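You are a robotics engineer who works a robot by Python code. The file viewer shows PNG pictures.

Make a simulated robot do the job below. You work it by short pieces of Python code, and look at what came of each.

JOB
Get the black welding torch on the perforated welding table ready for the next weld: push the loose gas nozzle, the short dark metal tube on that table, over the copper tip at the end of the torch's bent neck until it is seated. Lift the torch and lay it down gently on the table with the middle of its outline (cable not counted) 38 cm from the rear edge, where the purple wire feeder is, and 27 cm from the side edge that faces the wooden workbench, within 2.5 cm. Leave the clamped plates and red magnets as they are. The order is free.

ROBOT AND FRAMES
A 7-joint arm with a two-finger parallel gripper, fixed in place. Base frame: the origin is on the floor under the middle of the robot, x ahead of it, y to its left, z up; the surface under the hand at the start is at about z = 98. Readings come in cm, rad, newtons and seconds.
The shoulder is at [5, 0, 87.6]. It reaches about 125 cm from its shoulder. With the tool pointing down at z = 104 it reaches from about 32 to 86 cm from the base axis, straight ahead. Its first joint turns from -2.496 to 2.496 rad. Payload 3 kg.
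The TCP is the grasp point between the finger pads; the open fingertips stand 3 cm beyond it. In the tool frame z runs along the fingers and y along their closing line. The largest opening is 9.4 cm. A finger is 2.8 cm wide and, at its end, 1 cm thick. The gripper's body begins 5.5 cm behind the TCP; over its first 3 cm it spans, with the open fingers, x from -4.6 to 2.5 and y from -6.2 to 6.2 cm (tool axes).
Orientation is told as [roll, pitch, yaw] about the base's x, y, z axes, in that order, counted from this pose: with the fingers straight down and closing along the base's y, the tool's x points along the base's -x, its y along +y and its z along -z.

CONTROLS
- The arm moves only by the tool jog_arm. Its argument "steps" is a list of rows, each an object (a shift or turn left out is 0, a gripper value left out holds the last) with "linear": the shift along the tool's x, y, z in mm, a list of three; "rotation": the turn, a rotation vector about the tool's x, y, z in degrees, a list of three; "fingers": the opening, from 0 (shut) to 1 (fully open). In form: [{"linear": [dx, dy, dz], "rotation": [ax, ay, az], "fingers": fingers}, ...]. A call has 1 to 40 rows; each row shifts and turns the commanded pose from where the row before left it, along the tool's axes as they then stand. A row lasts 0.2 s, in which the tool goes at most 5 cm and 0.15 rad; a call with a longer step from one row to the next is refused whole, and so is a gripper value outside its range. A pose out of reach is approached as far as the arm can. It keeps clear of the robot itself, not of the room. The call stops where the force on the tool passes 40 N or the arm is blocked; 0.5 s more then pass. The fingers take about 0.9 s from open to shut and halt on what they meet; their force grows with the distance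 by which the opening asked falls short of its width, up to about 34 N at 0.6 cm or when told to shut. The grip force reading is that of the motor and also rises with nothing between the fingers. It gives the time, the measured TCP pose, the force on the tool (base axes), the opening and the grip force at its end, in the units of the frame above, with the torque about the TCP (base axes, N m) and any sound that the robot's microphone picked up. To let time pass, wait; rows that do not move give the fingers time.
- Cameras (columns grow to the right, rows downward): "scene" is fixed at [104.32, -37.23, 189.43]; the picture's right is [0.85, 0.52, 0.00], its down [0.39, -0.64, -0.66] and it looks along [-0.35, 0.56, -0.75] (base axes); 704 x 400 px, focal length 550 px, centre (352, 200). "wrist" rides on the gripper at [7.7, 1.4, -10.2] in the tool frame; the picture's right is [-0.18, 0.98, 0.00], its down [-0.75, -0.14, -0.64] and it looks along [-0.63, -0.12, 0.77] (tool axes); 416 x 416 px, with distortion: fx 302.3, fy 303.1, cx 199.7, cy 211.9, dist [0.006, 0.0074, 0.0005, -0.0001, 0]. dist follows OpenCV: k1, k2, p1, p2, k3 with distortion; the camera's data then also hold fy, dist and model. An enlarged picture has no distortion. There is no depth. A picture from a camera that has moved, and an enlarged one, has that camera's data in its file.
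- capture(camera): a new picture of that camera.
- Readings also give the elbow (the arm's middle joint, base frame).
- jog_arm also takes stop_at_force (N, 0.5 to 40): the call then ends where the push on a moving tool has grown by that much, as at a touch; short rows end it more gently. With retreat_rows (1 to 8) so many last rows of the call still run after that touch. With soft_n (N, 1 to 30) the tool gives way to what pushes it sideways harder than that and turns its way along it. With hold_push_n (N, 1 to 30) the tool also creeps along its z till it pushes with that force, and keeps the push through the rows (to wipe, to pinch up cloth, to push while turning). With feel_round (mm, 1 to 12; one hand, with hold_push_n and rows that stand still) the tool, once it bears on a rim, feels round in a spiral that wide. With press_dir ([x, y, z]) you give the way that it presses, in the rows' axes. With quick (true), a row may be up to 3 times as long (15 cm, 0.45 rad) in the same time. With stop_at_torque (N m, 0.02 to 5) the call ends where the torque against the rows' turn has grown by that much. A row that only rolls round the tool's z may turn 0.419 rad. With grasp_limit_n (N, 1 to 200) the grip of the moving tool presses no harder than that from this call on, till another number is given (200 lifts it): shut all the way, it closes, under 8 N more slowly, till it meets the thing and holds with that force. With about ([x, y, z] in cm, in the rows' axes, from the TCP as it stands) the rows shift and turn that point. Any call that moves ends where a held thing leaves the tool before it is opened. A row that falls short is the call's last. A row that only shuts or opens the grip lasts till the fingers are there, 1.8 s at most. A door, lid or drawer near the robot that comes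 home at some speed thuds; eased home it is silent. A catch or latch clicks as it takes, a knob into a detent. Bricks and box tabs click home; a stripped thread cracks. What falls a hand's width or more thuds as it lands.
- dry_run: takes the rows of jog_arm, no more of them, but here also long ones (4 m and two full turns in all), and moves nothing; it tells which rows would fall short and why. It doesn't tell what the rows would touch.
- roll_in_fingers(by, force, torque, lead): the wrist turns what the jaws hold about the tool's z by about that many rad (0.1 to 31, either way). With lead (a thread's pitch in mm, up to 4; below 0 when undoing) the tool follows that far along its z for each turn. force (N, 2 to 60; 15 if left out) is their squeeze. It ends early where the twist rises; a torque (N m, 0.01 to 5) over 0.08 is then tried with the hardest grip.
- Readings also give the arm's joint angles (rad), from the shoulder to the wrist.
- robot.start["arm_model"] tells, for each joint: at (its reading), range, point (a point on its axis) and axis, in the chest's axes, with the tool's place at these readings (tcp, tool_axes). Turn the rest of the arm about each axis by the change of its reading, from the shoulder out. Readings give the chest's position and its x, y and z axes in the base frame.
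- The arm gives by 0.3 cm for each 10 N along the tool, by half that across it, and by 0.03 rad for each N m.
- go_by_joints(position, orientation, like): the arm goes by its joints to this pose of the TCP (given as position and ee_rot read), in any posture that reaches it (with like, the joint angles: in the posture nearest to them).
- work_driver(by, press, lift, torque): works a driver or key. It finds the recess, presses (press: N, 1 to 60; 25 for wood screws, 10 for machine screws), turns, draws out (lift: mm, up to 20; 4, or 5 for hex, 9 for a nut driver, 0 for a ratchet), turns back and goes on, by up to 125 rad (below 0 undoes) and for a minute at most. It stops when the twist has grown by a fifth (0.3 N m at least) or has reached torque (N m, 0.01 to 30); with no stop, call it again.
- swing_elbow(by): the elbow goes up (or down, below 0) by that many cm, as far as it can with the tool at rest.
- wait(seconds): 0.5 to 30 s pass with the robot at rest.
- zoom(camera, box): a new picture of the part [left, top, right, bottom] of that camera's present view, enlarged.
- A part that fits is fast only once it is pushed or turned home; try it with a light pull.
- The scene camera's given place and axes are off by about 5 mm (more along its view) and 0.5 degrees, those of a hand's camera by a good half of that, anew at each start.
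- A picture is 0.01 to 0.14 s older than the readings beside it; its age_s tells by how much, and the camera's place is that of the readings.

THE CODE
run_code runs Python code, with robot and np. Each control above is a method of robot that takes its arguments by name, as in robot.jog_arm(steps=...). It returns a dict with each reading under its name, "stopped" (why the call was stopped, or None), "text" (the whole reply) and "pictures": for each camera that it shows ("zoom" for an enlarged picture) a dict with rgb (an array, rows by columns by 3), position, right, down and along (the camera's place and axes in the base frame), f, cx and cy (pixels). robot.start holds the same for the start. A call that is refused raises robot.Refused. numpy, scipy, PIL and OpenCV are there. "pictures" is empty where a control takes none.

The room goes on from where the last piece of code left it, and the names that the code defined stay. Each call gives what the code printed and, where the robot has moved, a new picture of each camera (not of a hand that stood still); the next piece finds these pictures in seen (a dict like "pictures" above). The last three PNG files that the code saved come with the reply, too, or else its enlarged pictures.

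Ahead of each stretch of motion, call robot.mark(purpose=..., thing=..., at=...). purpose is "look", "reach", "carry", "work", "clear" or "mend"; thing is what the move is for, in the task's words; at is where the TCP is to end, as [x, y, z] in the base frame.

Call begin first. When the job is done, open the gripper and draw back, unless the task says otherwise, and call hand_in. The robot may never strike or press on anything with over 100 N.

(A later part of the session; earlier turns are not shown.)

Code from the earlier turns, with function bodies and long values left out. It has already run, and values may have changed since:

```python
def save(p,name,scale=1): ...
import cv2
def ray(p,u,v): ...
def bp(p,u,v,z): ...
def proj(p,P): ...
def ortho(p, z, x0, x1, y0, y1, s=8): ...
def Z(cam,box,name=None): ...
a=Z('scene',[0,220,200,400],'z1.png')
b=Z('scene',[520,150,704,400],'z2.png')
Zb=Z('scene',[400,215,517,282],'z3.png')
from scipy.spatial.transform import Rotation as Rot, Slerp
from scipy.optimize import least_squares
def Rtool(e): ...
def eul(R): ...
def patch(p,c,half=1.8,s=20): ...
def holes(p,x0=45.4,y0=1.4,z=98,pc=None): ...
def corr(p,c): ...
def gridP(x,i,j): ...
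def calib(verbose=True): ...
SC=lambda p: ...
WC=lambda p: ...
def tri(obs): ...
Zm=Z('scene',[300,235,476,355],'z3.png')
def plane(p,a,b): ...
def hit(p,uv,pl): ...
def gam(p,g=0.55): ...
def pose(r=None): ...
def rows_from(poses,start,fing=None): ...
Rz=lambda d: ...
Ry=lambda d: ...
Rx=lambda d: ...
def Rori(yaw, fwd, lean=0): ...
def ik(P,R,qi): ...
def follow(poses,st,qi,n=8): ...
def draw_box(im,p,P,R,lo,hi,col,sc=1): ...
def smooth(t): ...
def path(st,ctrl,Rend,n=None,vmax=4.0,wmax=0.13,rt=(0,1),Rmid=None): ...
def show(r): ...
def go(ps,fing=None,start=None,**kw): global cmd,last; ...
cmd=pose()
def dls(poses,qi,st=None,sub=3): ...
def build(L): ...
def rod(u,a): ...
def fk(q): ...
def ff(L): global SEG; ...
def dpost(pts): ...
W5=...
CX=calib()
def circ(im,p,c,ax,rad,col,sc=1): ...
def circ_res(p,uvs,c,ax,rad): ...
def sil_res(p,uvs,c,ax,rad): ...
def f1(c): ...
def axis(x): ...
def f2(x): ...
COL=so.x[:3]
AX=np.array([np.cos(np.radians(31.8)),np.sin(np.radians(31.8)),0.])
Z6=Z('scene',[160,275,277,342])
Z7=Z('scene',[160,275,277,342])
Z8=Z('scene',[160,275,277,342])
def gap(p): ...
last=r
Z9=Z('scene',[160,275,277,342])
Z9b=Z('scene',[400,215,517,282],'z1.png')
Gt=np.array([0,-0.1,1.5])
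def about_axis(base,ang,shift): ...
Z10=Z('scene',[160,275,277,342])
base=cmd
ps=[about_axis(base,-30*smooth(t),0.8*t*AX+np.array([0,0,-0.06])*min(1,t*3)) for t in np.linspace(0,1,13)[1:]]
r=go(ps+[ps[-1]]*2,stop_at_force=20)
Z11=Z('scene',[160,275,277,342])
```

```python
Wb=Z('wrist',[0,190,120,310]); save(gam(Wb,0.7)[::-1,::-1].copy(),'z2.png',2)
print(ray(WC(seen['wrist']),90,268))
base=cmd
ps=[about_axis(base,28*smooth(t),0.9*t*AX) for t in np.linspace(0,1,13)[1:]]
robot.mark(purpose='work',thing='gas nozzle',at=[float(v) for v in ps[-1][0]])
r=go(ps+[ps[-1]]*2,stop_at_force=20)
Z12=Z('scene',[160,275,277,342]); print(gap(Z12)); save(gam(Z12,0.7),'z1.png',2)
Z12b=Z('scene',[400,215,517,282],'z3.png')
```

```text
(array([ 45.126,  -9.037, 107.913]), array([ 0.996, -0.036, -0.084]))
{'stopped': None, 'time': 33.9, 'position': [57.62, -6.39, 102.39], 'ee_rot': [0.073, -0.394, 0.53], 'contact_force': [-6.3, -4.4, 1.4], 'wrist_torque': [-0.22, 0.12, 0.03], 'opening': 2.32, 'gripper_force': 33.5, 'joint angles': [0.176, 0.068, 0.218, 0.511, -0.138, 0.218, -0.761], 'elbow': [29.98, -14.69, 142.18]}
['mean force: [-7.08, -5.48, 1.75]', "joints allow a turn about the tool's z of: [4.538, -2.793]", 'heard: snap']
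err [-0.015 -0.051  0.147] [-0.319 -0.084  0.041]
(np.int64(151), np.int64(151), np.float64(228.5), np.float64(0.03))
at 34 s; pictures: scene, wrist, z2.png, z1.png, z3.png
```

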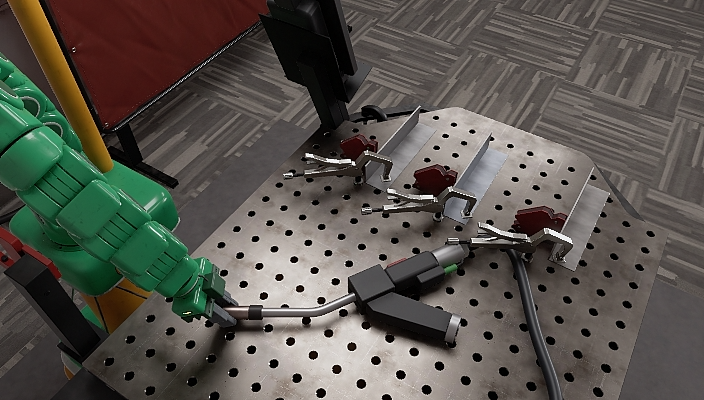

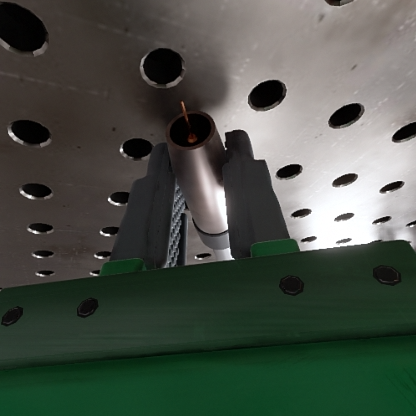

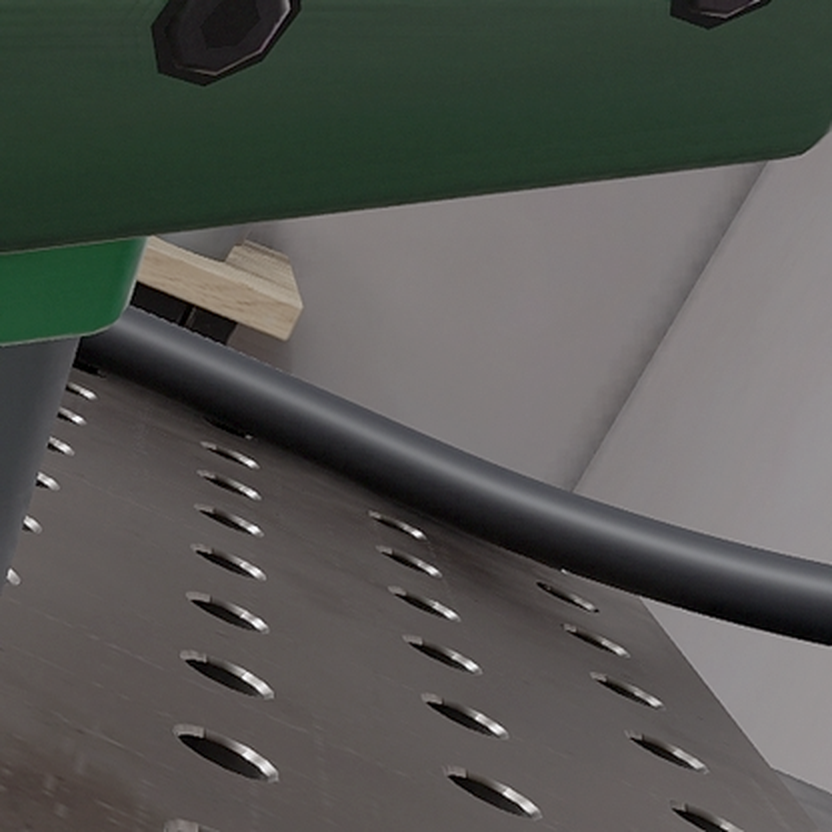

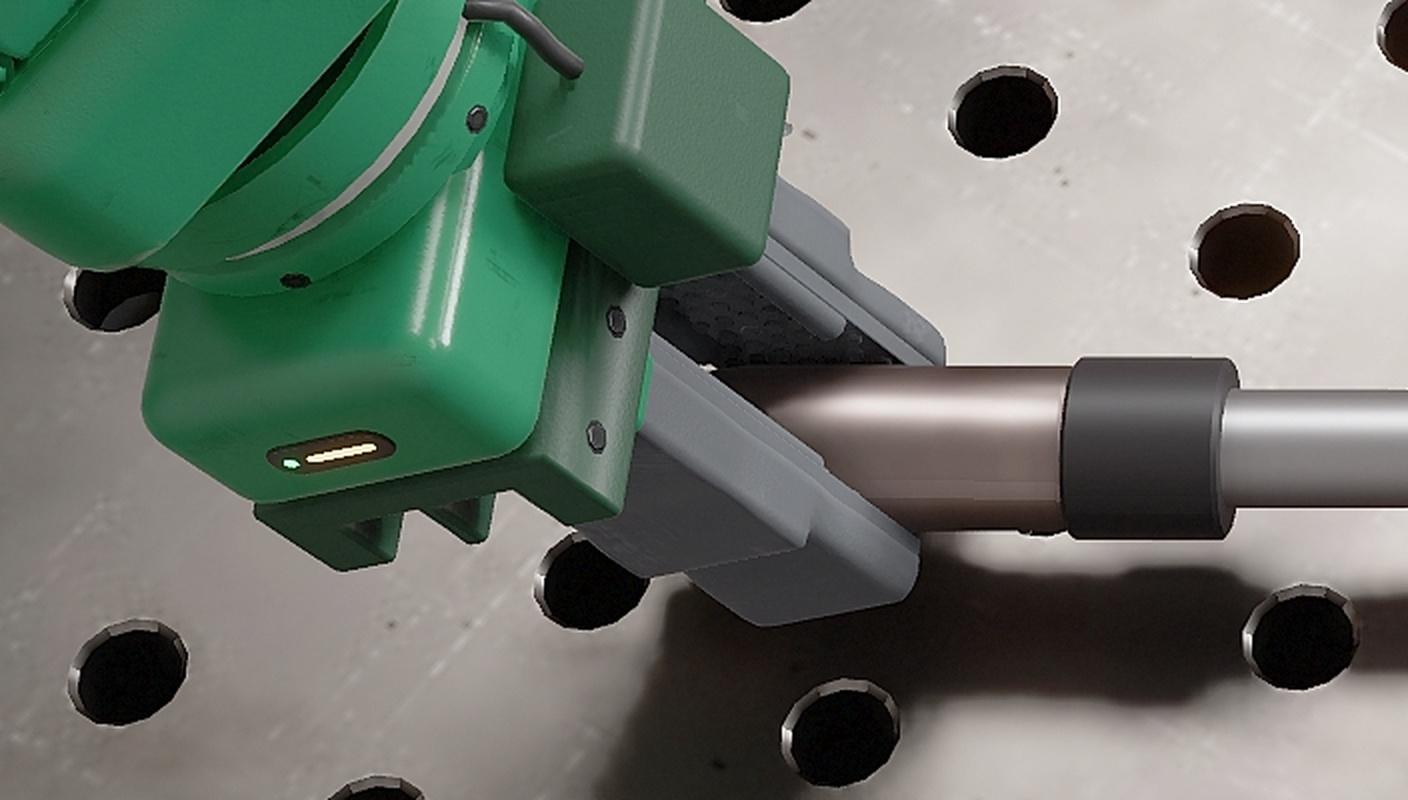

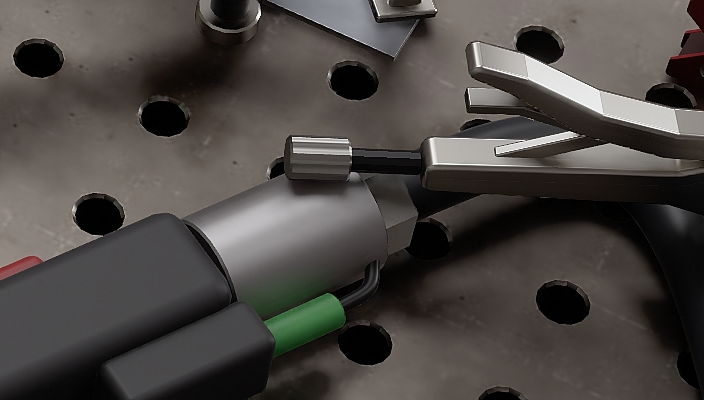

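```python
base=cmd
ps=[(base[0]-1.55*smooth(t)*AX+np.array([0,0,0.25])*min(1,t*2.5),base[1]) for t in np.linspace(0,1,8)[1:]]
robot.mark(purpose='work',thing='gas nozzle',at=[float(v) for v in ps[-1][0]])
r=go(ps,stop_at_force=22)
Z13=Z('scene',[160,275,277,342]); save(gam(Z13,0.7),'z1.png',1)
T1=Z('scene',[328,252,445,319]); save(gam(T1,0.55),'z2.png',2)
T2=Z('scene',[345,284,462,351]); save(gam(T2,0.55),'z3.png',2)
T3=Z('scene',[370,228,487,295])
```

```text
{'stopped': None, 'time': 35.7, 'position': [56.55, -7.09, 102.55], 'ee_rot': [0.076, -0.402, 0.529], 'contact_force': [5.0, 3.3, -1.1], 'wrist_torque': [0.06, 0.0, 0.06], 'opening': 2.32, 'gripper_force': 34.1, 'joint angles': [0.204, 0.063, 0.227, 0.518, -0.152, 0.216, -0.775], 'elbow': [29.26, -15.72, 141.98]}
["joints allow a turn about the tool's z of: [4.538, -2.793]"]
err [0.233 0.066 0.057] [ 0.049 -0.4    0.049]
at 36 s; pictures: scene, wrist, z1.png, z2.png, z3.png
```

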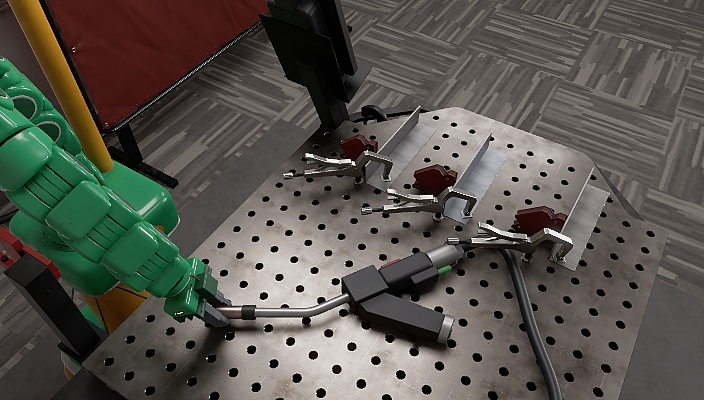

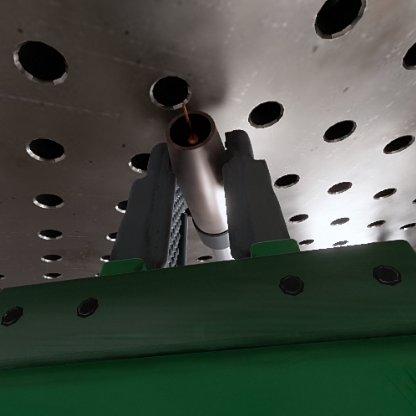

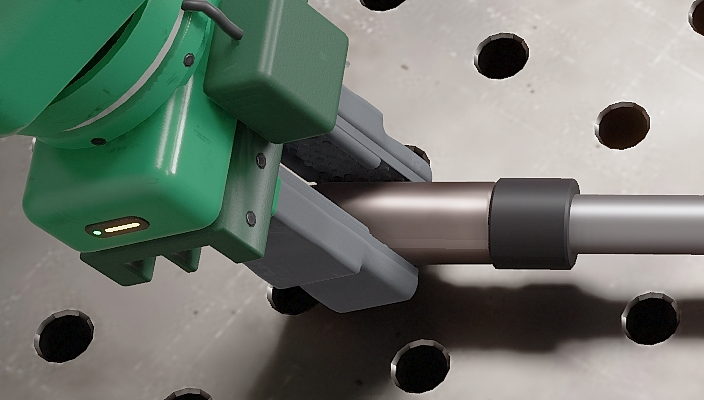

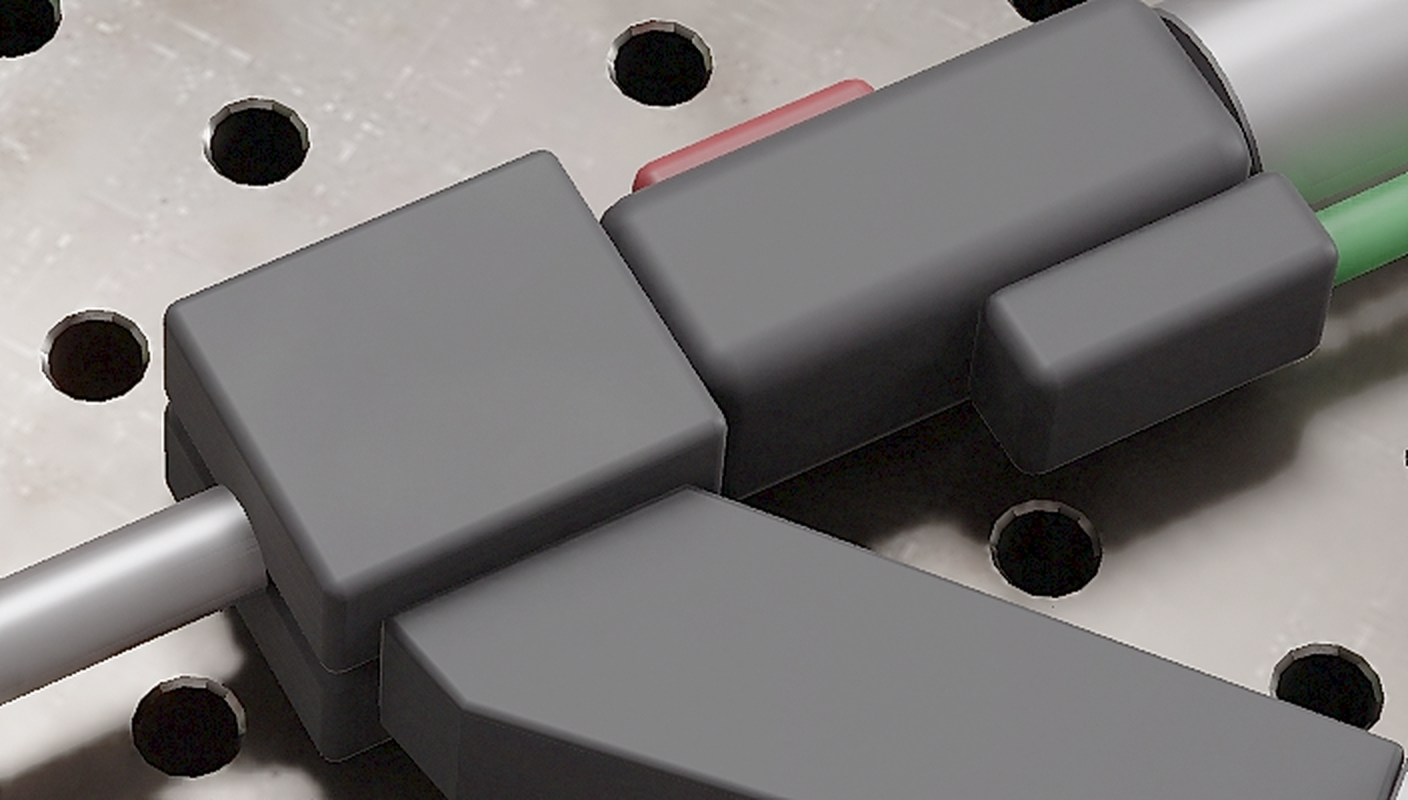

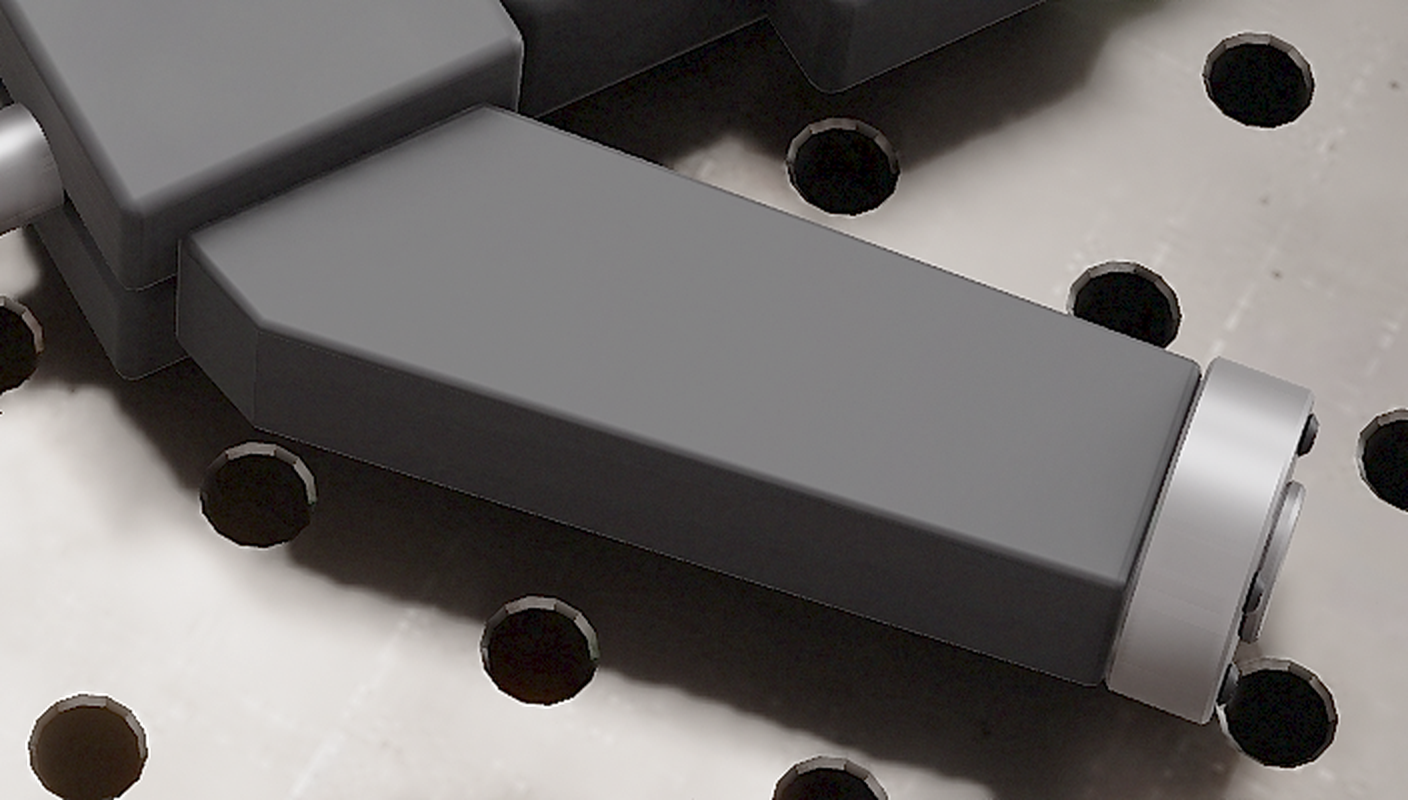

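```python
ZA=101.23
def symedge(p,top,bot):
    from scipy.optimize import minimize_scalar
    f=lambda h:np.linalg.norm(bp(p,top[0]/2,top[1]/2,ZA+h)[:2]-bp(p,bot[0]/2,bot[1]/2,ZA-h)[:2])
    h=minimize_scalar(f,bounds=(0,5),method='bounded').x; return round(h,2),bp(p,top[0]/2,top[1]/2,ZA+h)
A1,A2,A3=SC(T1),SC(T2),SC(T3)
print('block',symedge(A1,(338,598),(335,768)))
print('arm',symedge(A2,(260,328),(254,428)),symedge(A2,(1122,588),(1102,690)))
print('small',symedge(A1,(1047,380),(1030,480)))
B=lambda p,u,v,h:bp(p,u/2,v/2,ZA+h)[:2]
blk=np.array([B(A1,162,304,3.0),B(A1,549,146,3.0),B(A1,730,423,3.0),B(A1,338,598,3.0)]); print(blk)
U=(blk[1]-blk[0]+blk[2]-blk[3]);U/=np.linalg.norm(U); V=np.array([U[1],-U[0]]); O=(blk[0]+blk[3])/2
print('axis yaw',np.degrees(np.arctan2(U[1],U[0])),O)
loc=lambda P:np.array([(P-O)@U,(P-O)@V]).T
print('block',loc(blk))
arm=np.array([B(A2,*uv,1.7) for uv in [(183,240),(260,328),(1122,588),(1202,362),(485,104)]]); print('arm',arm,loc(arm))
print('arm edge yaws',np.degrees(np.arctan2(*(arm[2]-arm[1])[::-1])),np.degrees(np.arctan2(*(arm[3]-arm[4])[::-1])))
fl=np.array([B(A2,*uv,0) for uv in [(1212,358),(1315,392),(1210,724),(1107,688)]]); print('flange',fl,loc(fl))
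for h in (2.2,2.5): print('body',h,loc(np.array([B(A1,*uv,h) for uv in [(605,200),(1140,-18),(1255,150),(728,385)]])))
print('small',loc(np.array([B(A1,*uv,1.7) for uv in [(982,293),(1282,166),(1343,252),(1047,380)]])))
print('red',loc(np.array([B(A1,*uv,0.6) for uv in [(633,170),(862,76)]])))
print('rear',loc(np.array([bp(SC(Zb),*uv,ZA)[:2] for uv in [(325,205),(360,200),(470,130)]])))
print('bend',loc(bp(SC(Zm),95,255,ZA)[:2]),'collar',loc(COL[:2]),'nose',loc((COL-7.3*AX)[:2]))
for nm,p_,uvs in(('rear edge',a,[(184,322),(288,399)]),('far edge',b,[(568,399),(648,130)]),('near',a,[(500,2),(200,300)])): print(nm,[bp(SC(p_),*uv,CX[2]) for uv in uvs])
def reach(R,y,z,qi=np.array([0,0.4,0,0.1,0,0.2,0.])):
    lo,hi=70,125
    for _ in range(8):
        m=(lo+hi)/2; q,e=ik(np.array([m,y,z]),R,qi)
        if e<0.05: lo=m;qq=q
        else: hi=m
    return round(lo,1),qq
for tl in (0,15,25,30,35,40,45,50): print(tl,reach(Rori(7,tl),12,103.5),reach(Rori(7,tl),12,107)[0])
```

```text
block (np.float64(2.55), array([ 77.776,   6.614, 103.778]))
arm (np.float64(1.51), array([ 80.054,   6.491, 102.744])) (np.float64(1.57), array([ 92.9  ,   9.405, 102.801]))
small (np.float64(1.46), array([ 84.784,  16.285, 102.693]))
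[[72.892  9.37 ]
 [76.477 15.054]
 [81.386 12.12 ]
 [77.915  6.385]]
axis yaw 58.28522255911149 [75.404  7.878]
block [[-0.051 -2.921]
 [ 6.669 -2.859]
 [ 6.754  2.859]
 [ 0.051  2.921]]
arm [[78.35   7.071]
 [80.106  6.397]
 [92.917  9.336]
 [92.307 13.297]
 [81.047 11.542]] [[ 0.863  2.93 ]
 [ 1.213  4.778]
 [10.447 14.131]
 [13.496 11.53 ]
 [ 6.084  2.874]]
arm edge yaws 12.92007349629438 8.856653130202027
flange [[92.173 14.425]
 [93.745 14.72 ]
 [94.74   8.956]
 [93.214  8.678]] [[14.385 10.823]
 [15.463 12.006]
 [11.082 15.882]
 [10.044 14.73 ]]
body 2.2 [[ 7.257 -2.035]
 [17.009 -1.903]
 [16.932  1.721]
 [ 7.337  1.823]]
body 2.5 [[ 7.151 -1.861]
 [16.869 -1.729]
 [16.793  1.882]
 [ 7.231  1.984]]
small [[11.896  1.848]
 [17.385  1.905]
 [17.375  3.721]
 [11.988  3.681]]
red [[ 8.497 -3.274]
 [12.714 -3.233]]
rear [[23.675 -0.678]
 [24.831 -0.331]
 [29.807 -1.122]]
bend [-7.338 -0.555] collar [-18.58  -6.04] nose [-25.114  -9.296]
rear edge [array([ 41.925, -26.549,  98.165]), array([ 53.538, -26.561,  98.165])]
far edge [array([123.421,  16.858,  98.165]), array([123.221,  58.839,  98.165])]
near [array([41.767, 11.63 , 98.165]), array([ 41.527, -24.615,  98.165])]
0 (87.2, array([-0.143,  0.428, -0.001, -0.045,  0.001,  0.679,  0.023])) 85.5
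15 (94.5, array([-0.133,  0.47 , -0.   , -0.099, -0.003,  0.622,  0.01 ])) 93.2
25 (98.8, array([-0.126,  0.458, -0.001, -0.06 , -0.002,  0.525,  0.005])) 97.7
30 (100.9, array([-0.123,  0.461, -0.001, -0.056, -0.001,  0.486,  0.002])) 99.9
35 (103.1, array([-0.119,  0.473, -0.001, -0.064,  0.001,  0.457, -0.001])) 102.0
40 (105.0, array([-0.117,  0.474, -0.001, -0.054,  0.003,  0.413, -0.004])) 104.2
45 (107.0, array([-0.114,  0.488, -0.001, -0.065,  0.005,  0.384, -0.007])) 106.1
50 (108.7, array([-0.111,  0.494, -0.001, -0.062,  0.008,  0.344, -0.01 ])) 107.8
at 36 s; pictures: none, as the robot has not moved
```

```python
na=np.array([np.cos(np.radians(26.5)),np.sin(np.radians(26.5))]); nn=np.array([-na[1],na[0]])
def rect(u0,u1,v0,v1): return np.array([[u0,v0],[u1,v0],[u1,v1],[u0,v1]])
def seg(c,l0,l1,r0,r1): return np.array([c+l0*na+r0*nn,c+l1*na+r1*nn,c+l1*na-r1*nn,c+l0*na-r0*nn])
cl=np.array([-18.5,-5.75])
parts=[(rect(0,6.7,-2.9,2.9),3.0),(rect(6.8,17,-2.1,2.1),2.4),(rect(8.5,12.7,-3.25,-2.1),0.8),(rect(11.9,17.4,1.9,3.75),1.6),(rect(17,23.3,-2.1,2.1),0),(rect(23.3,24.7,-1.4,1.4),0),
 (np.array([[0.86,2.9],[1.2,4.75],[10.45,14.1],[13.5,11.5],[6.08,2.9]]),1.6),(loc(fl),0),(rect(-7.3,0,-.9,.9),0),(seg(cl,0,12.6,.9,.9),0),(seg(cl,0,2.5,1.39,1.39),0),(seg(cl,-5.3,0,1.25,1.25),0),(seg(cl,-7.3,-5.3,.97,1.25),0)]
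def world(pts,O_,yaw):
    Uu=np.array([np.cos(np.radians(yaw)),np.sin(np.radians(yaw))]); Vv=np.array([Uu[1],-Uu[0]]); pts=np.asarray(pts,float)
    return O_+pts[...,:1]*Uu+pts[...,1:2]*Vv
def overlay(p,O_,yaw,sc=2,z=ZA,g=0.6):
    im=cv2.resize(gam(p,g),None,fx=sc,fy=sc,interpolation=cv2.INTER_CUBIC)
    for pts,h in parts:
        w=world(pts,O_,yaw)
        for hh,col in((h,(255,255,0)),(-h,(0,160,255))) if h else((0,(0,255,0)),):
            uv,zz=proj(p,np.c_[w,np.full(len(w),z+hh)])
            if zz.min()>0.5: cv2.polylines(im,[(uv*sc).astype(np.int32)],True,col,1)
    return im
Zall=Z('scene',[195,215,485,365])
save(overlay(SC(Zall),O,58.6),'z1.png'); save(overlay(A1,O,58.6),'z2.png')
allpts=np.vstack([p for p,h in parts])
from scipy.spatial import ConvexHull
hull=allpts[ConvexHull(allpts).vertices].astype(np.float32)
m=cv2.moments(hull); Dc=np.array([m['m10'],m['m01']])/m['m00']
img=np.zeros((800,800),np.uint8)
for p_,h in parts: cv2.fillPoly(img,[((p_+40)*10).astype(np.int32)],1)
ys,xs=np.nonzero(img); Ec=np.array([xs.mean(),ys.mean()])/10-40
Bc=(allpts.min(0)+allpts.max(0))/2
print('B',Bc,'hull',Dc,'sil',Ec,'minrect',cv2.minAreaRect(hull),'circle',cv2.minEnclosingCircle(hull))
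def Aloc(yaw):
    w=world(allpts,np.zeros(2),yaw); c=(w.min(0)+w.max(0))/2
    Uu=np.array([np.cos(np.radians(yaw)),np.sin(np.radians(yaw))]); return np.array([c@Uu,c@np.array([Uu[1],-Uu[0]])])
for yw in (58.6,50,45,40,35,30,25,20,15,10,5,0,-10,-20,-30): print(yw,Aloc(yw),round(np.linalg.norm(Aloc(yw)-Bc),2))
```

```text
B [-0.383  3.004] hull [3.214 1.45 ] sil [4.795 1.493] minrect ((-1.5545520782470703, 3.8483095169067383), (51.04612731933594, 19.70762825012207), 9.220033645629883) circle ((-0.3829164505004883, -3.3695785999298096), 25.53246307373047)
58.6 [ 1.343 -1.942] 5.24
50 [ 0.81  -3.348] 6.46
45 [ 0.442 -3.945] 7.0
40 [ 0.133 -4.337] 7.36
35 [ 0.157 -4.391] 7.41
30 [-0.46  -3.354] 6.36
25 [-1.174 -1.673] 4.74
20 [-1.625  0.043] 3.21
15 [-1.771  1.81 ] 1.83
10 [-1.608  3.576] 1.35
5 [-0.985  3.509] 0.79
0 [-0.383  3.004] 0.0
-10 [0.754 1.679] 1.75
-20 [1.369 0.045] 3.44
-30 [ 1.389 -1.701] 5.03
at 36 s; pictures: z1.png, z2.png
```

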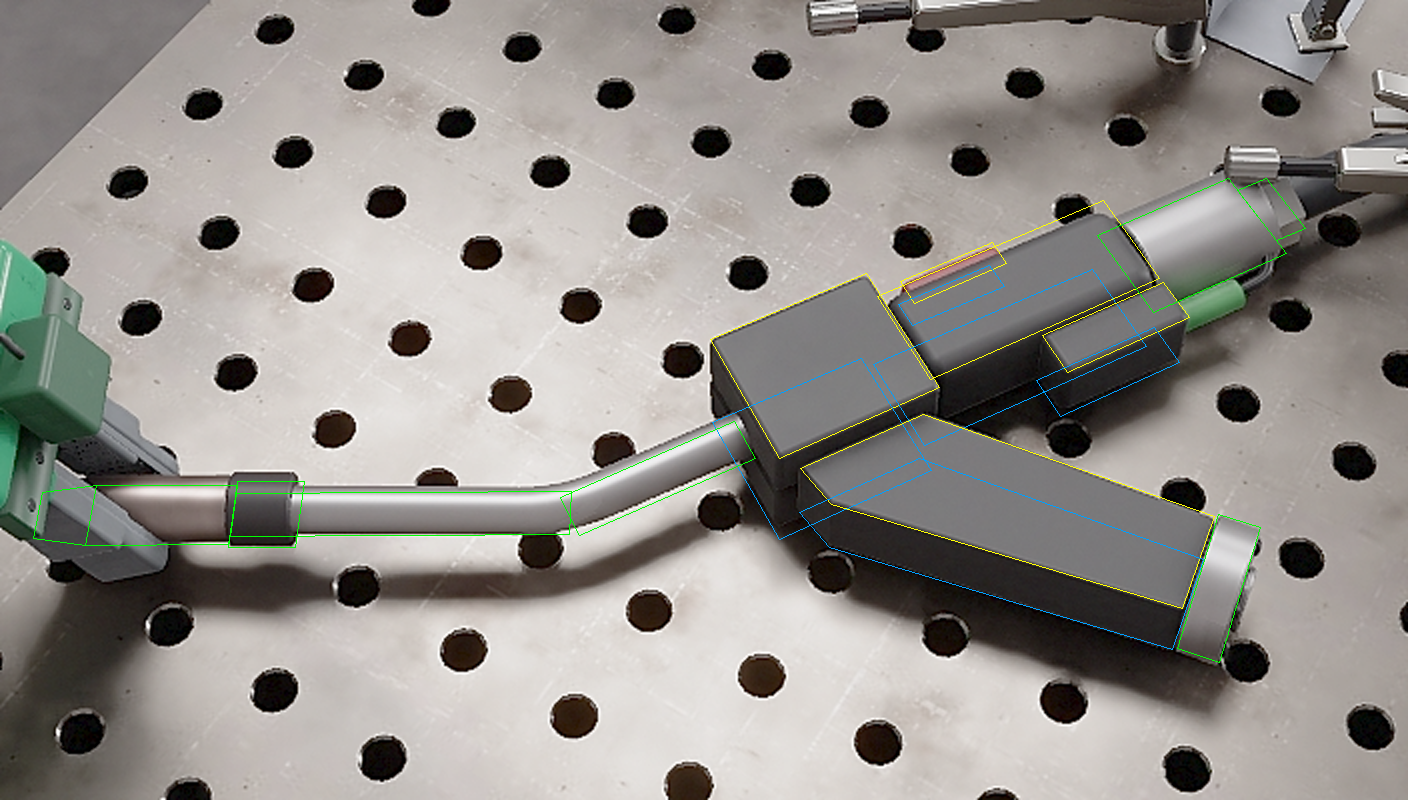

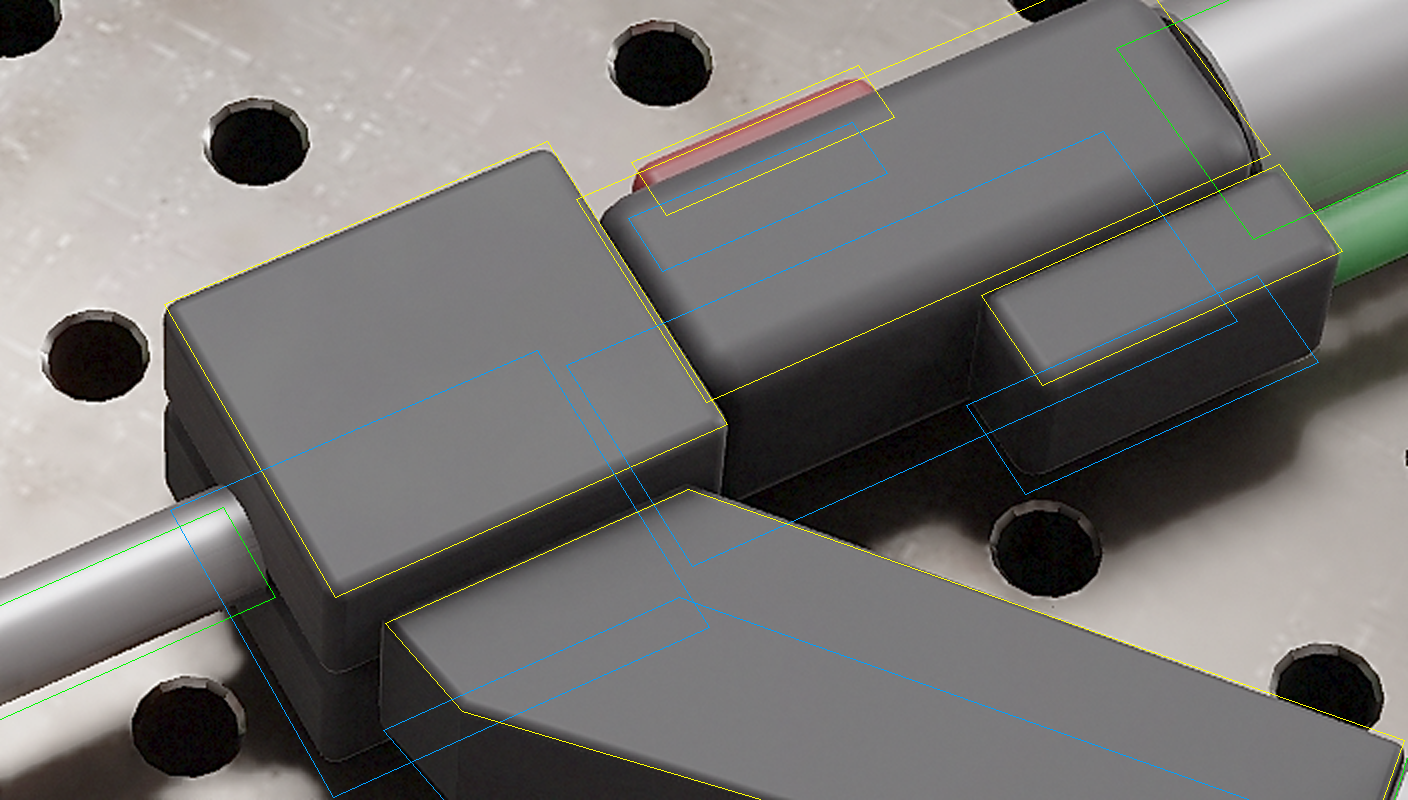

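```python
YAW0=58.6; ZARM=102.7
def v3(a_,z): return np.array([a_[0],a_[1],z])
def grasp_pose(O_,yaw,t=72,utip=7.2,zlow=ZARM,top=True):
    R=Rori(yaw+180,-t) if top else Rori(yaw,t)
    corner=v3(world([utip,0],O_,yaw),zlow)
    return corner-R@np.array([-1.4 if top else 1.4,0,3]),R
def O_for(aim,yaw,tg=np.array([96.4,11.45])): return tg-world(aim,np.zeros(2),yaw)
YAW1=5; O1=O_for([0,2.9],YAW1); print(O1)
def swing_twist(st,ctrl,Rend,sign,n,rt=(0.12,1)):
    p,R=st; C=np.array([p]+list(ctrl),float)
    z0,z1=R[:,2],Rend[:,2]; ax=np.cross(z0,z1); ang=np.arctan2(np.linalg.norm(ax),z0@z1); ax/=np.linalg.norm(ax)
    Rs=rod(ax,ang)@R; M=Rs.T@Rend; tw=np.arctan2(M[1,0],M[0,0])
    if np.sign(tw)!=sign: tw+=sign*2*np.pi
    out=[]
    for t in np.linspace(0,1,n+1)[1:]:
        c=C.copy(); tt=smooth(t)
        while len(c)>1: c=c[:-1]*(1-tt)+c[1:]*tt
        k=smooth(np.clip((t-rt[0])/(rt[1]-rt[0]),0,1))
        out.append((c[0],rod(ax,ang*k)@R@rod([0,0,1],tw*k)))
    return out,np.degrees(tw)
Pg0,Rg0=grasp_pose(O,YAW0); Pg1,Rg1=grasp_pose(O1,YAW1); print(Pg0,Pg1)
for sign in (1,-1):
    hv=Pg0+[0,0,4]-2*Rg0[:,2]
    ps,tw=swing_twist(cmd,[cmd[0]+[0,1,12],hv+[-6,-5,8],hv],Rg0,sign,30)
    carry=[(Pg0,Rg0)]+[(Pg0+(Pg1-Pg0)*t+[0,0,5*np.sin(np.pi*t)],Rz((YAW1-YAW0)*t)@Rg0) for t in np.linspace(0,1,9)[1:]]
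    print('twist',tw,robot.dry_run(steps=rows_from(ps+carry,cmd))['text'])
    qs=dls(ps+carry,last['joint angles'])
    for k in list(range(5,30,4))+list(range(30,39,2)):
        pts=fk(qs[k])[2]; print(k,qs[k],pts[9],pts[13],round(dpost(pts),1))
```

```text
[96.147 14.339]
[ 77.894  11.957 104.959] [100.909  14.756 104.959]
twist 156.80099025755325 every row is in reach
5 [ 0.181  0.053  0.221  0.498 -0.106  0.252 -0.716] [ 27.879 -14.973 143.926] [ 50.405 -11.877 123.673] 10.4
9 [ 0.168  0.052  0.215  0.474  0.059  0.276 -0.476] [ 27.652 -14.722 145.043] [ 51.691 -11.649 126.798] 12.7
13 [ 0.145  0.07   0.206  0.451  0.31   0.285 -0.094] [ 29.868 -14.404 144.81 ] [ 54.805 -10.615 128.043] 14.7
17 [0.098 0.103 0.216 0.434 0.577 0.279 0.326] [ 34.128 -14.351 142.524] [ 59.14   -8.825 126.306] 14.8
21 [0.031 0.142 0.257 0.424 0.805 0.273 0.676] [ 38.788 -14.734 138.406] [ 63.213  -7.008 122.135] 13.0
25 [-0.026  0.175  0.305  0.417  0.958  0.279  0.908] [ 42.21  -15.127 134.15 ] [ 65.853  -5.812 117.615] 10.9
29 [-0.047  0.189  0.324  0.415  1.015  0.286  0.995] [ 43.477 -15.257 132.251] [ 66.737  -5.418 115.543] 10.4
30 [-0.108  0.212  0.366  0.414  1.027  0.272  0.903] [ 45.611 -14.677 128.639] [ 67.727  -3.796 110.928] 8.4
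32 [-0.251  0.197  0.407  0.392  1.142  0.185  0.945] [ 45.823 -11.465 129.727] [ 70.075  -0.426 114.459] 11.4
34 [-0.471  0.197  0.483  0.347  1.251  0.095  0.914] [ 47.113  -7.174 128.617] [ 73.135   3.66  115.924] 14.5
36 [-0.799  0.222  0.591  0.253  1.341  0.031  0.876] [ 49.073  -0.045 124.756] [ 77.052   8.279 114.461] 19.7
38 [-0.929  0.324  0.556  0.165  1.531 -0.001  1.051] [ 52.549   9.758 119.997] [ 81.928  13.217 110.926] 26.1
twist -203.19900974244675 would fall short: row 20, 21, 22, 23, 24, 25, 26, 27, 28, 29, 30, 31, 32, 33, 34, 35, 36, 37 (row 20: joint 3, 7 at its end (1 is at the shoulder); short by 0.6 cm and 0.087 rad; another posture of the arm reaches the last pose)
5 [ 0.166  0.052  0.242  0.497 -0.168  0.253 -0.819] [ 27.71  -15.559 143.626] [ 50.405 -11.877 123.674] 10.3
9 [ 0.054  0.04   0.352  0.465 -0.32   0.285 -1.155] [ 26.783 -18.267 142.7  ] [ 51.692 -11.648 126.798] 12.2
13 [-0.159  0.029  0.513  0.418 -0.528  0.306 -1.744] [ 28.506 -20.984 138.577] [ 54.806 -10.614 128.044] 13.0
17 [-0.418  0.014  0.628  0.356 -0.675  0.306 -2.551] [ 32.064 -20.396 134.666] [ 59.023  -8.365 128.436] 10.8
21 [-0.7   -0.057  0.628  0.306 -0.977  0.281 -3.002] [ 31.123 -18.779 137.722] [ 58.537  -5.932 139.058] 11.3
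25 [-0.597 -0.146  0.628  0.377 -1.579  0.24  -3.002] [ 22.04  -23.428 139.243] [ 48.343 -10.112 147.076] 14.0
29 [-0.594 -0.146  0.628  0.385 -1.615  0.202 -3.002] [ 22.073 -23.068 139.257] [ 47.948  -8.936 147.644] 14.0
30 [-0.803 -0.116  0.628  0.338 -1.483  0.17  -3.002] [ 28.713 -18.952 138.852] [ 54.038  -3.303 146.576] 11.5
32 [-0.611 -0.157  0.628  0.392 -1.909  0.165 -3.002] [ 21.536 -23.153 139.356] [ 46.783  -9.054 149.872] 14.1
34 [-0.295  0.212  0.298  0.377 -1.432 -0.128 -2.415] [ 48.114  -4.282 131.805] [ 73.135   3.659 115.924] 18.6
36 [-0.687  0.231  0.502  0.281 -1.209 -0.034 -2.733] [ 49.801   0.608 126.86 ] [ 77.052   8.276 114.459] 20.5
38 [-0.926  0.326  0.536  0.161 -1.032  0.011 -2.643] [ 52.657  10.762 120.672] [ 81.928  13.216 110.926] 26.1
at 36 s; pictures: scene, wrist
```

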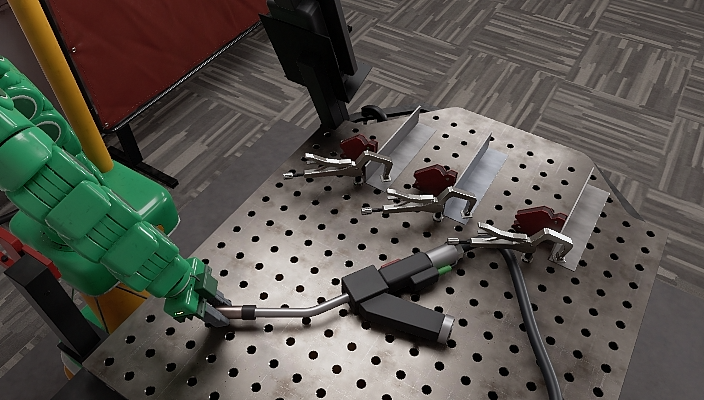

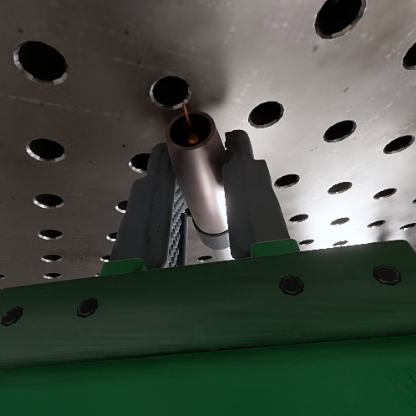

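```python
Pw,Rw=pose(); Ww=seen['wrist']
camT=dict(position=Rw.T@(Ww['position']-Pw),right=Rw.T@Ww['right'],down=Rw.T@Ww['down'],along=Rw.T@Ww['along'])
def camat(P,R):
    q=dict(Ww); q['position']=P+R@camT['position']
    for k in('right','down','along'): q[k]=R@camT[k]
    return q
hv=Pg0+[0,0,3.0]-1.5*Rg0[:,2]
full,tw=swing_twist(cmd,[cmd[0]+[0,1,13],hv+[-6,-5,9],hv],Rg0,1,300)
for k in range(90,230,15):
    print(k,full[k][0],proj(camat(*full[k]),np.array([[100,-33,105],[80,-33,105],[115,-30,105],[77,10.7,104]]))[0].round(0).tolist())
```

```text
90 [ 58.223  -5.1   109.472] [[-28.0, 376.0], [-157.0, 367.0], [33.0, 374.0], [295.0, 219.0]]
105 [ 59.41   -4.035 110.94 ] [[15.0, 386.0], [-110.0, 388.0], [74.0, 378.0], [299.0, 186.0]]
120 [ 60.908  -2.732 112.186] [[60.0, 400.0], [-64.0, 418.0], [118.0, 385.0], [295.0, 153.0]]
135 [ 62.669  -1.232 113.135] [[107.0, 419.0], [-17.0, 456.0], [164.0, 394.0], [280.0, 126.0]]
150 [ 64.618   0.404 113.736] [[160.0, 441.0], [36.0, 502.0], [215.0, 405.0], [257.0, 110.0]]
165 [ 66.661   2.102 113.968] [[221.0, 469.0], [98.0, 559.0], [275.0, 419.0], [231.0, 109.0]]
180 [ 68.697   3.782 113.838] [[297.0, 503.0], [175.0, 634.0], [347.0, 435.0], [208.0, 123.0]]
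195 [ 70.629   5.371 113.384] [[398.0, 549.0], [280.0, 749.0], [441.0, 454.0], [195.0, 146.0]]
210 [ 72.374   6.803 112.669] [[553.0, 625.0], [466.0, 998.0], [578.0, 480.0], [190.0, 172.0]]
225 [ 73.873   8.034 111.777] [[895.0, 816.0], [1175.0, 2120.0], [826.0, 534.0], [193.0, 196.0]]
at 36 s; pictures: none, as the robot has not moved
```

```python
print('rear edge in wrist view',[bp(WC(W5),*uv,98.2).round(1) for uv in[(0,169),(19,210),(33,237)]])
robot.mark(purpose='clear',thing='gas nozzle',at=[float(v) for v in cmd[0]])
ps,tw=swing_twist(cmd,[cmd[0]+[-0.5,0,12],hv+[-6,-5,8],hv],Rg0,1,36,rt=(0.12,1))
t=robot.dry_run(steps=rows_from(ps,cmd))['text']; print(t)
for P_,R_ in ps[:14:2]: print(P_,min((P_+R_@np.array(c))[2] for c in [(1.4,5,3),(1.4,-5,3),(-1.4,5,3),(-1.4,-5,3),(9.5,1.4,-9.5)]).round(1))
r=go([cmd],[0.5])
robot.mark(purpose='reach',thing='welding torch',at=[float(v) for v in Pg0])
fing=[0.5]*8+list(np.linspace(0.55,0.84,7))+[0.84]*21
r=go(ps,fing)
H0=robot.capture(camera='wrist')['pictures']['wrist']
H1=Z('wrist',[70,40,330,300]); save(overlay(WC(H1),O,YAW0),'z1.png')
H2=Z('scene',[290,230,466,330]); save(gam(H2,0.6),'z2.png',2)
print(dpost(fk(np.array(last['joint angles']))[2]))
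```

```text
rear edge in wrist view [array([ 73.8, -27.1,  98.2]), array([ 87.7, -27.3,  98.2]), array([103.7, -27.1,  98.2])]
every row is in reach
[ 56.314  -7.156 102.574] 98.9
[ 56.306  -7.141 103.189] 99.5
[ 56.366  -7.052 104.3  ] 100.6
[ 56.608  -6.799 105.753] 101.9
[ 57.147  -6.291 107.381] 103.3
[ 58.066  -5.462 109.021] 104.5
[ 59.403  -4.288 110.524] 105.6
{'stopped': None, 'time': 36.7, 'position': [56.54, -7.19, 102.47], 'ee_rot': [0.073, -0.399, 0.527], 'contact_force': [-0.6, -0.5, 0.5], 'wrist_torque': [-0.02, -0.03, 0.02], 'opening': 4.69, 'gripper_force': 0.0, 'joint angles': [0.202, 0.063, 0.225, 0.52, -0.15, 0.216, -0.773], 'elbow': [29.07, -15.33, 141.9]}
['mean force: [-0.23, -0.49, -0.06]', "joints allow a turn about the tool's z of: [4.538, -2.793]"]
err [ 0.223 -0.034 -0.023] [-0.175 -0.331 -0.132]
{'stopped': None, 'time': 44.1, 'position': [77.18, 10.67, 108.58], 'ee_rot': [0.019, 1.255, -2.104], 'contact_force': [-0.5, -0.1, -1.3], 'wrist_torque': [0.01, -0.02, -0.03], 'opening': 7.93, 'gripper_force': 0.0, 'joint angles': [-0.084, 0.192, 0.351, 0.412, 0.99, 0.276, 0.988], 'elbow': [43.87, -14.88, 131.17]}
["joints allow a turn about the tool's z of: [2.094, -4.363]"]
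err [ 0.029 -0.069  0.158] [-0.254 -0.241 -0.185]
9.691764855866747
at 44 s; pictures: scene, wrist, z1.png, z2.png
```

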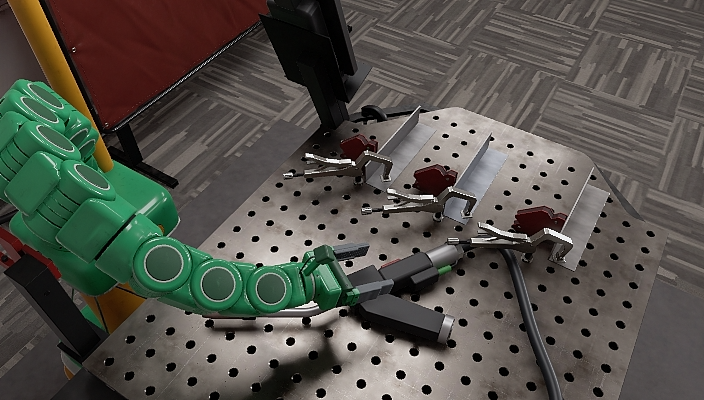

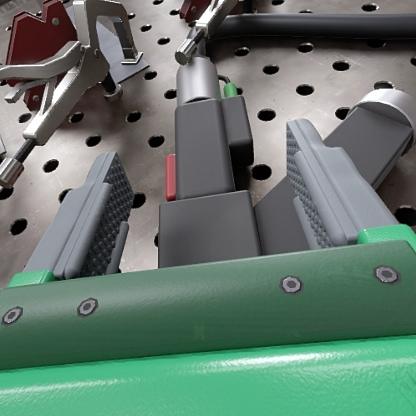

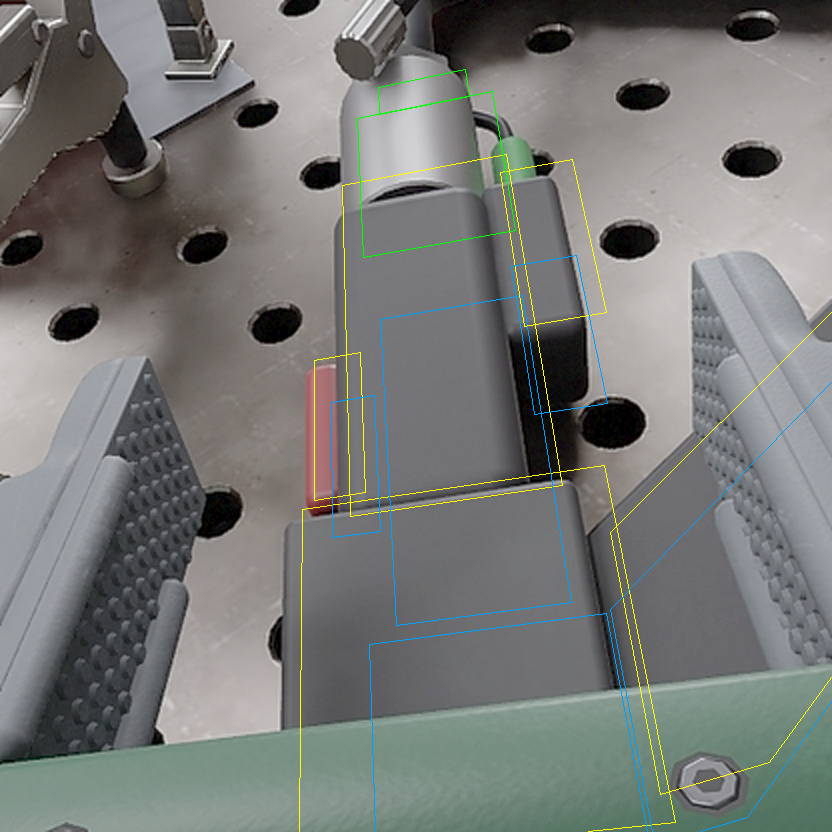

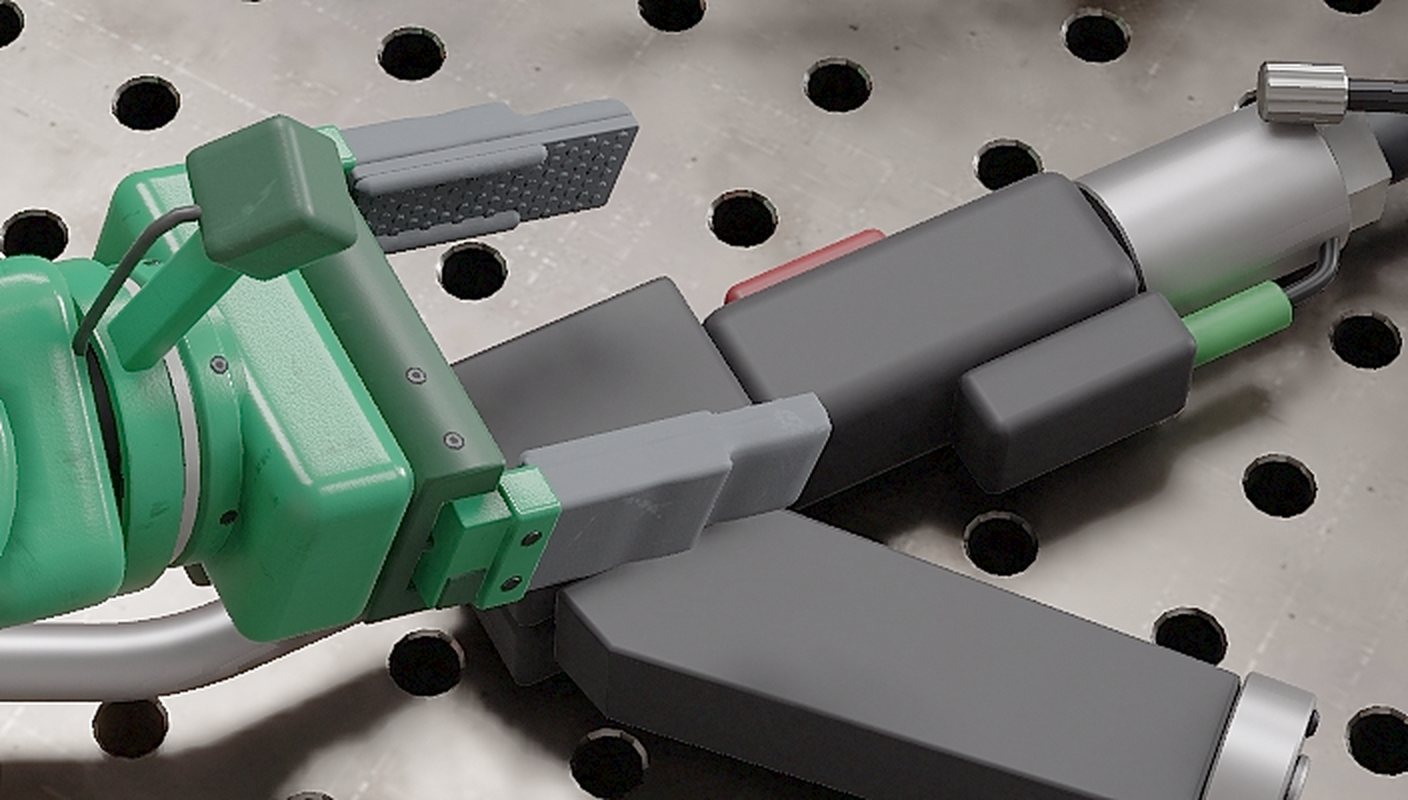

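```python
def localfit(ps_):
    hs=[(p,holes(p,CX[0],CX[1],CX[2],pc=WC(p))) for p in ps_]
    def res(t):
        r=[]
        for p,h in hs:
            if not h: continue
            q=WC(p); q['position']=q['position']+t
            uv,zz=proj(q,gridP(CX,[a_[0] for a_ in h],[a_[1] for a_ in h]))
            r.append(((uv-np.array([a_[2] for a_ in h]))*zz[:,None]/p['f']/0.04).ravel())
        return np.concatenate(r+[t/0.4])
    so=least_squares(res,np.zeros(3),loss='soft_l1'); print([len(h) for p,h in hs],so.x,np.sqrt(np.mean(so.fun**2))); return so.x
tl=localfit([H0,H1,Z('wrist',[0,60,200,260]),Z('wrist',[216,0,416,200])])
def WL(p):
    q=WC(p); q['position']=q['position']+tl; return q
Wh=WL(H1); Sh=SC(H2); P,R=pose()
T=lambda a_,b_,S_=Sh:tri([(Wh,a_[0]/2,a_[1]/2),(S_,b_[0]/2,b_[1]/2)])
for nm,x in dict(Lup=T((148,357),(638,122)),Llo=T((205,490),(609,204))).items(): print(nm,x,R.T@(x[0]-P))
for nm,x in dict(RL=T((286,520),(666,276)),RR=T((576,479),(725,413),A1),smallFR=T((585,320),(1002,410)),smallRR=T((556,176),(1195,335)),knob=T((357,55),(1266,93))).items(): print(nm,x,loc(x[0][:2]))
pl=plane(A2,(490/2,104/2),(1195/2,358/2))
print('arm inner top edge',[hit(Wh,np.array(uv)/2,pl) for uv in[(590,536),(692,434),(830,306)]])
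H3=Z('wrist',[150,160,290,300]); save(gam(H3,0.6),'z1.png',2)
H4=Z('wrist',[150,0,260,110]); save(gam(H4,0.6),'z2.png',2)
```

```text
[6, 1, 2, 1] [ 0.152 -0.163 -0.115] 0.6074591063709449
Lup (array([ 75.468,  15.191, 109.154]), [0.1, 0.1]) [ 1.484 -3.823  2.624]
Llo (array([ 75.152,  14.479, 106.695]), [0.027, 0.027]) [-1.093 -3.734  2.653]
RL (array([ 76.253,  15.372, 103.578]), [0.003, 0.003]) [ 6.822 -3.217]
RR (array([ 81.119,  12.376, 103.745]), [0.12, 0.12]) [6.831 2.497]
smallFR (array([ 84.585,  16.508, 102.609]), [0.285, 0.285]) [12.168  3.273]
smallRR (array([ 87.444,  21.054, 102.341]), [0.196, 0.196]) [17.538  3.316]
knob (array([ 85.965,  27.8  , 103.523]), [0.01, 0.01]) [22.499 -1.489]
arm inner top edge [array([ 80.677,  11.352, 103.201]), array([ 83.885,  12.037, 102.89 ]), array([ 87.862,  12.34 , 103.414])]
at 44 s; pictures: z1.png, z2.png
```

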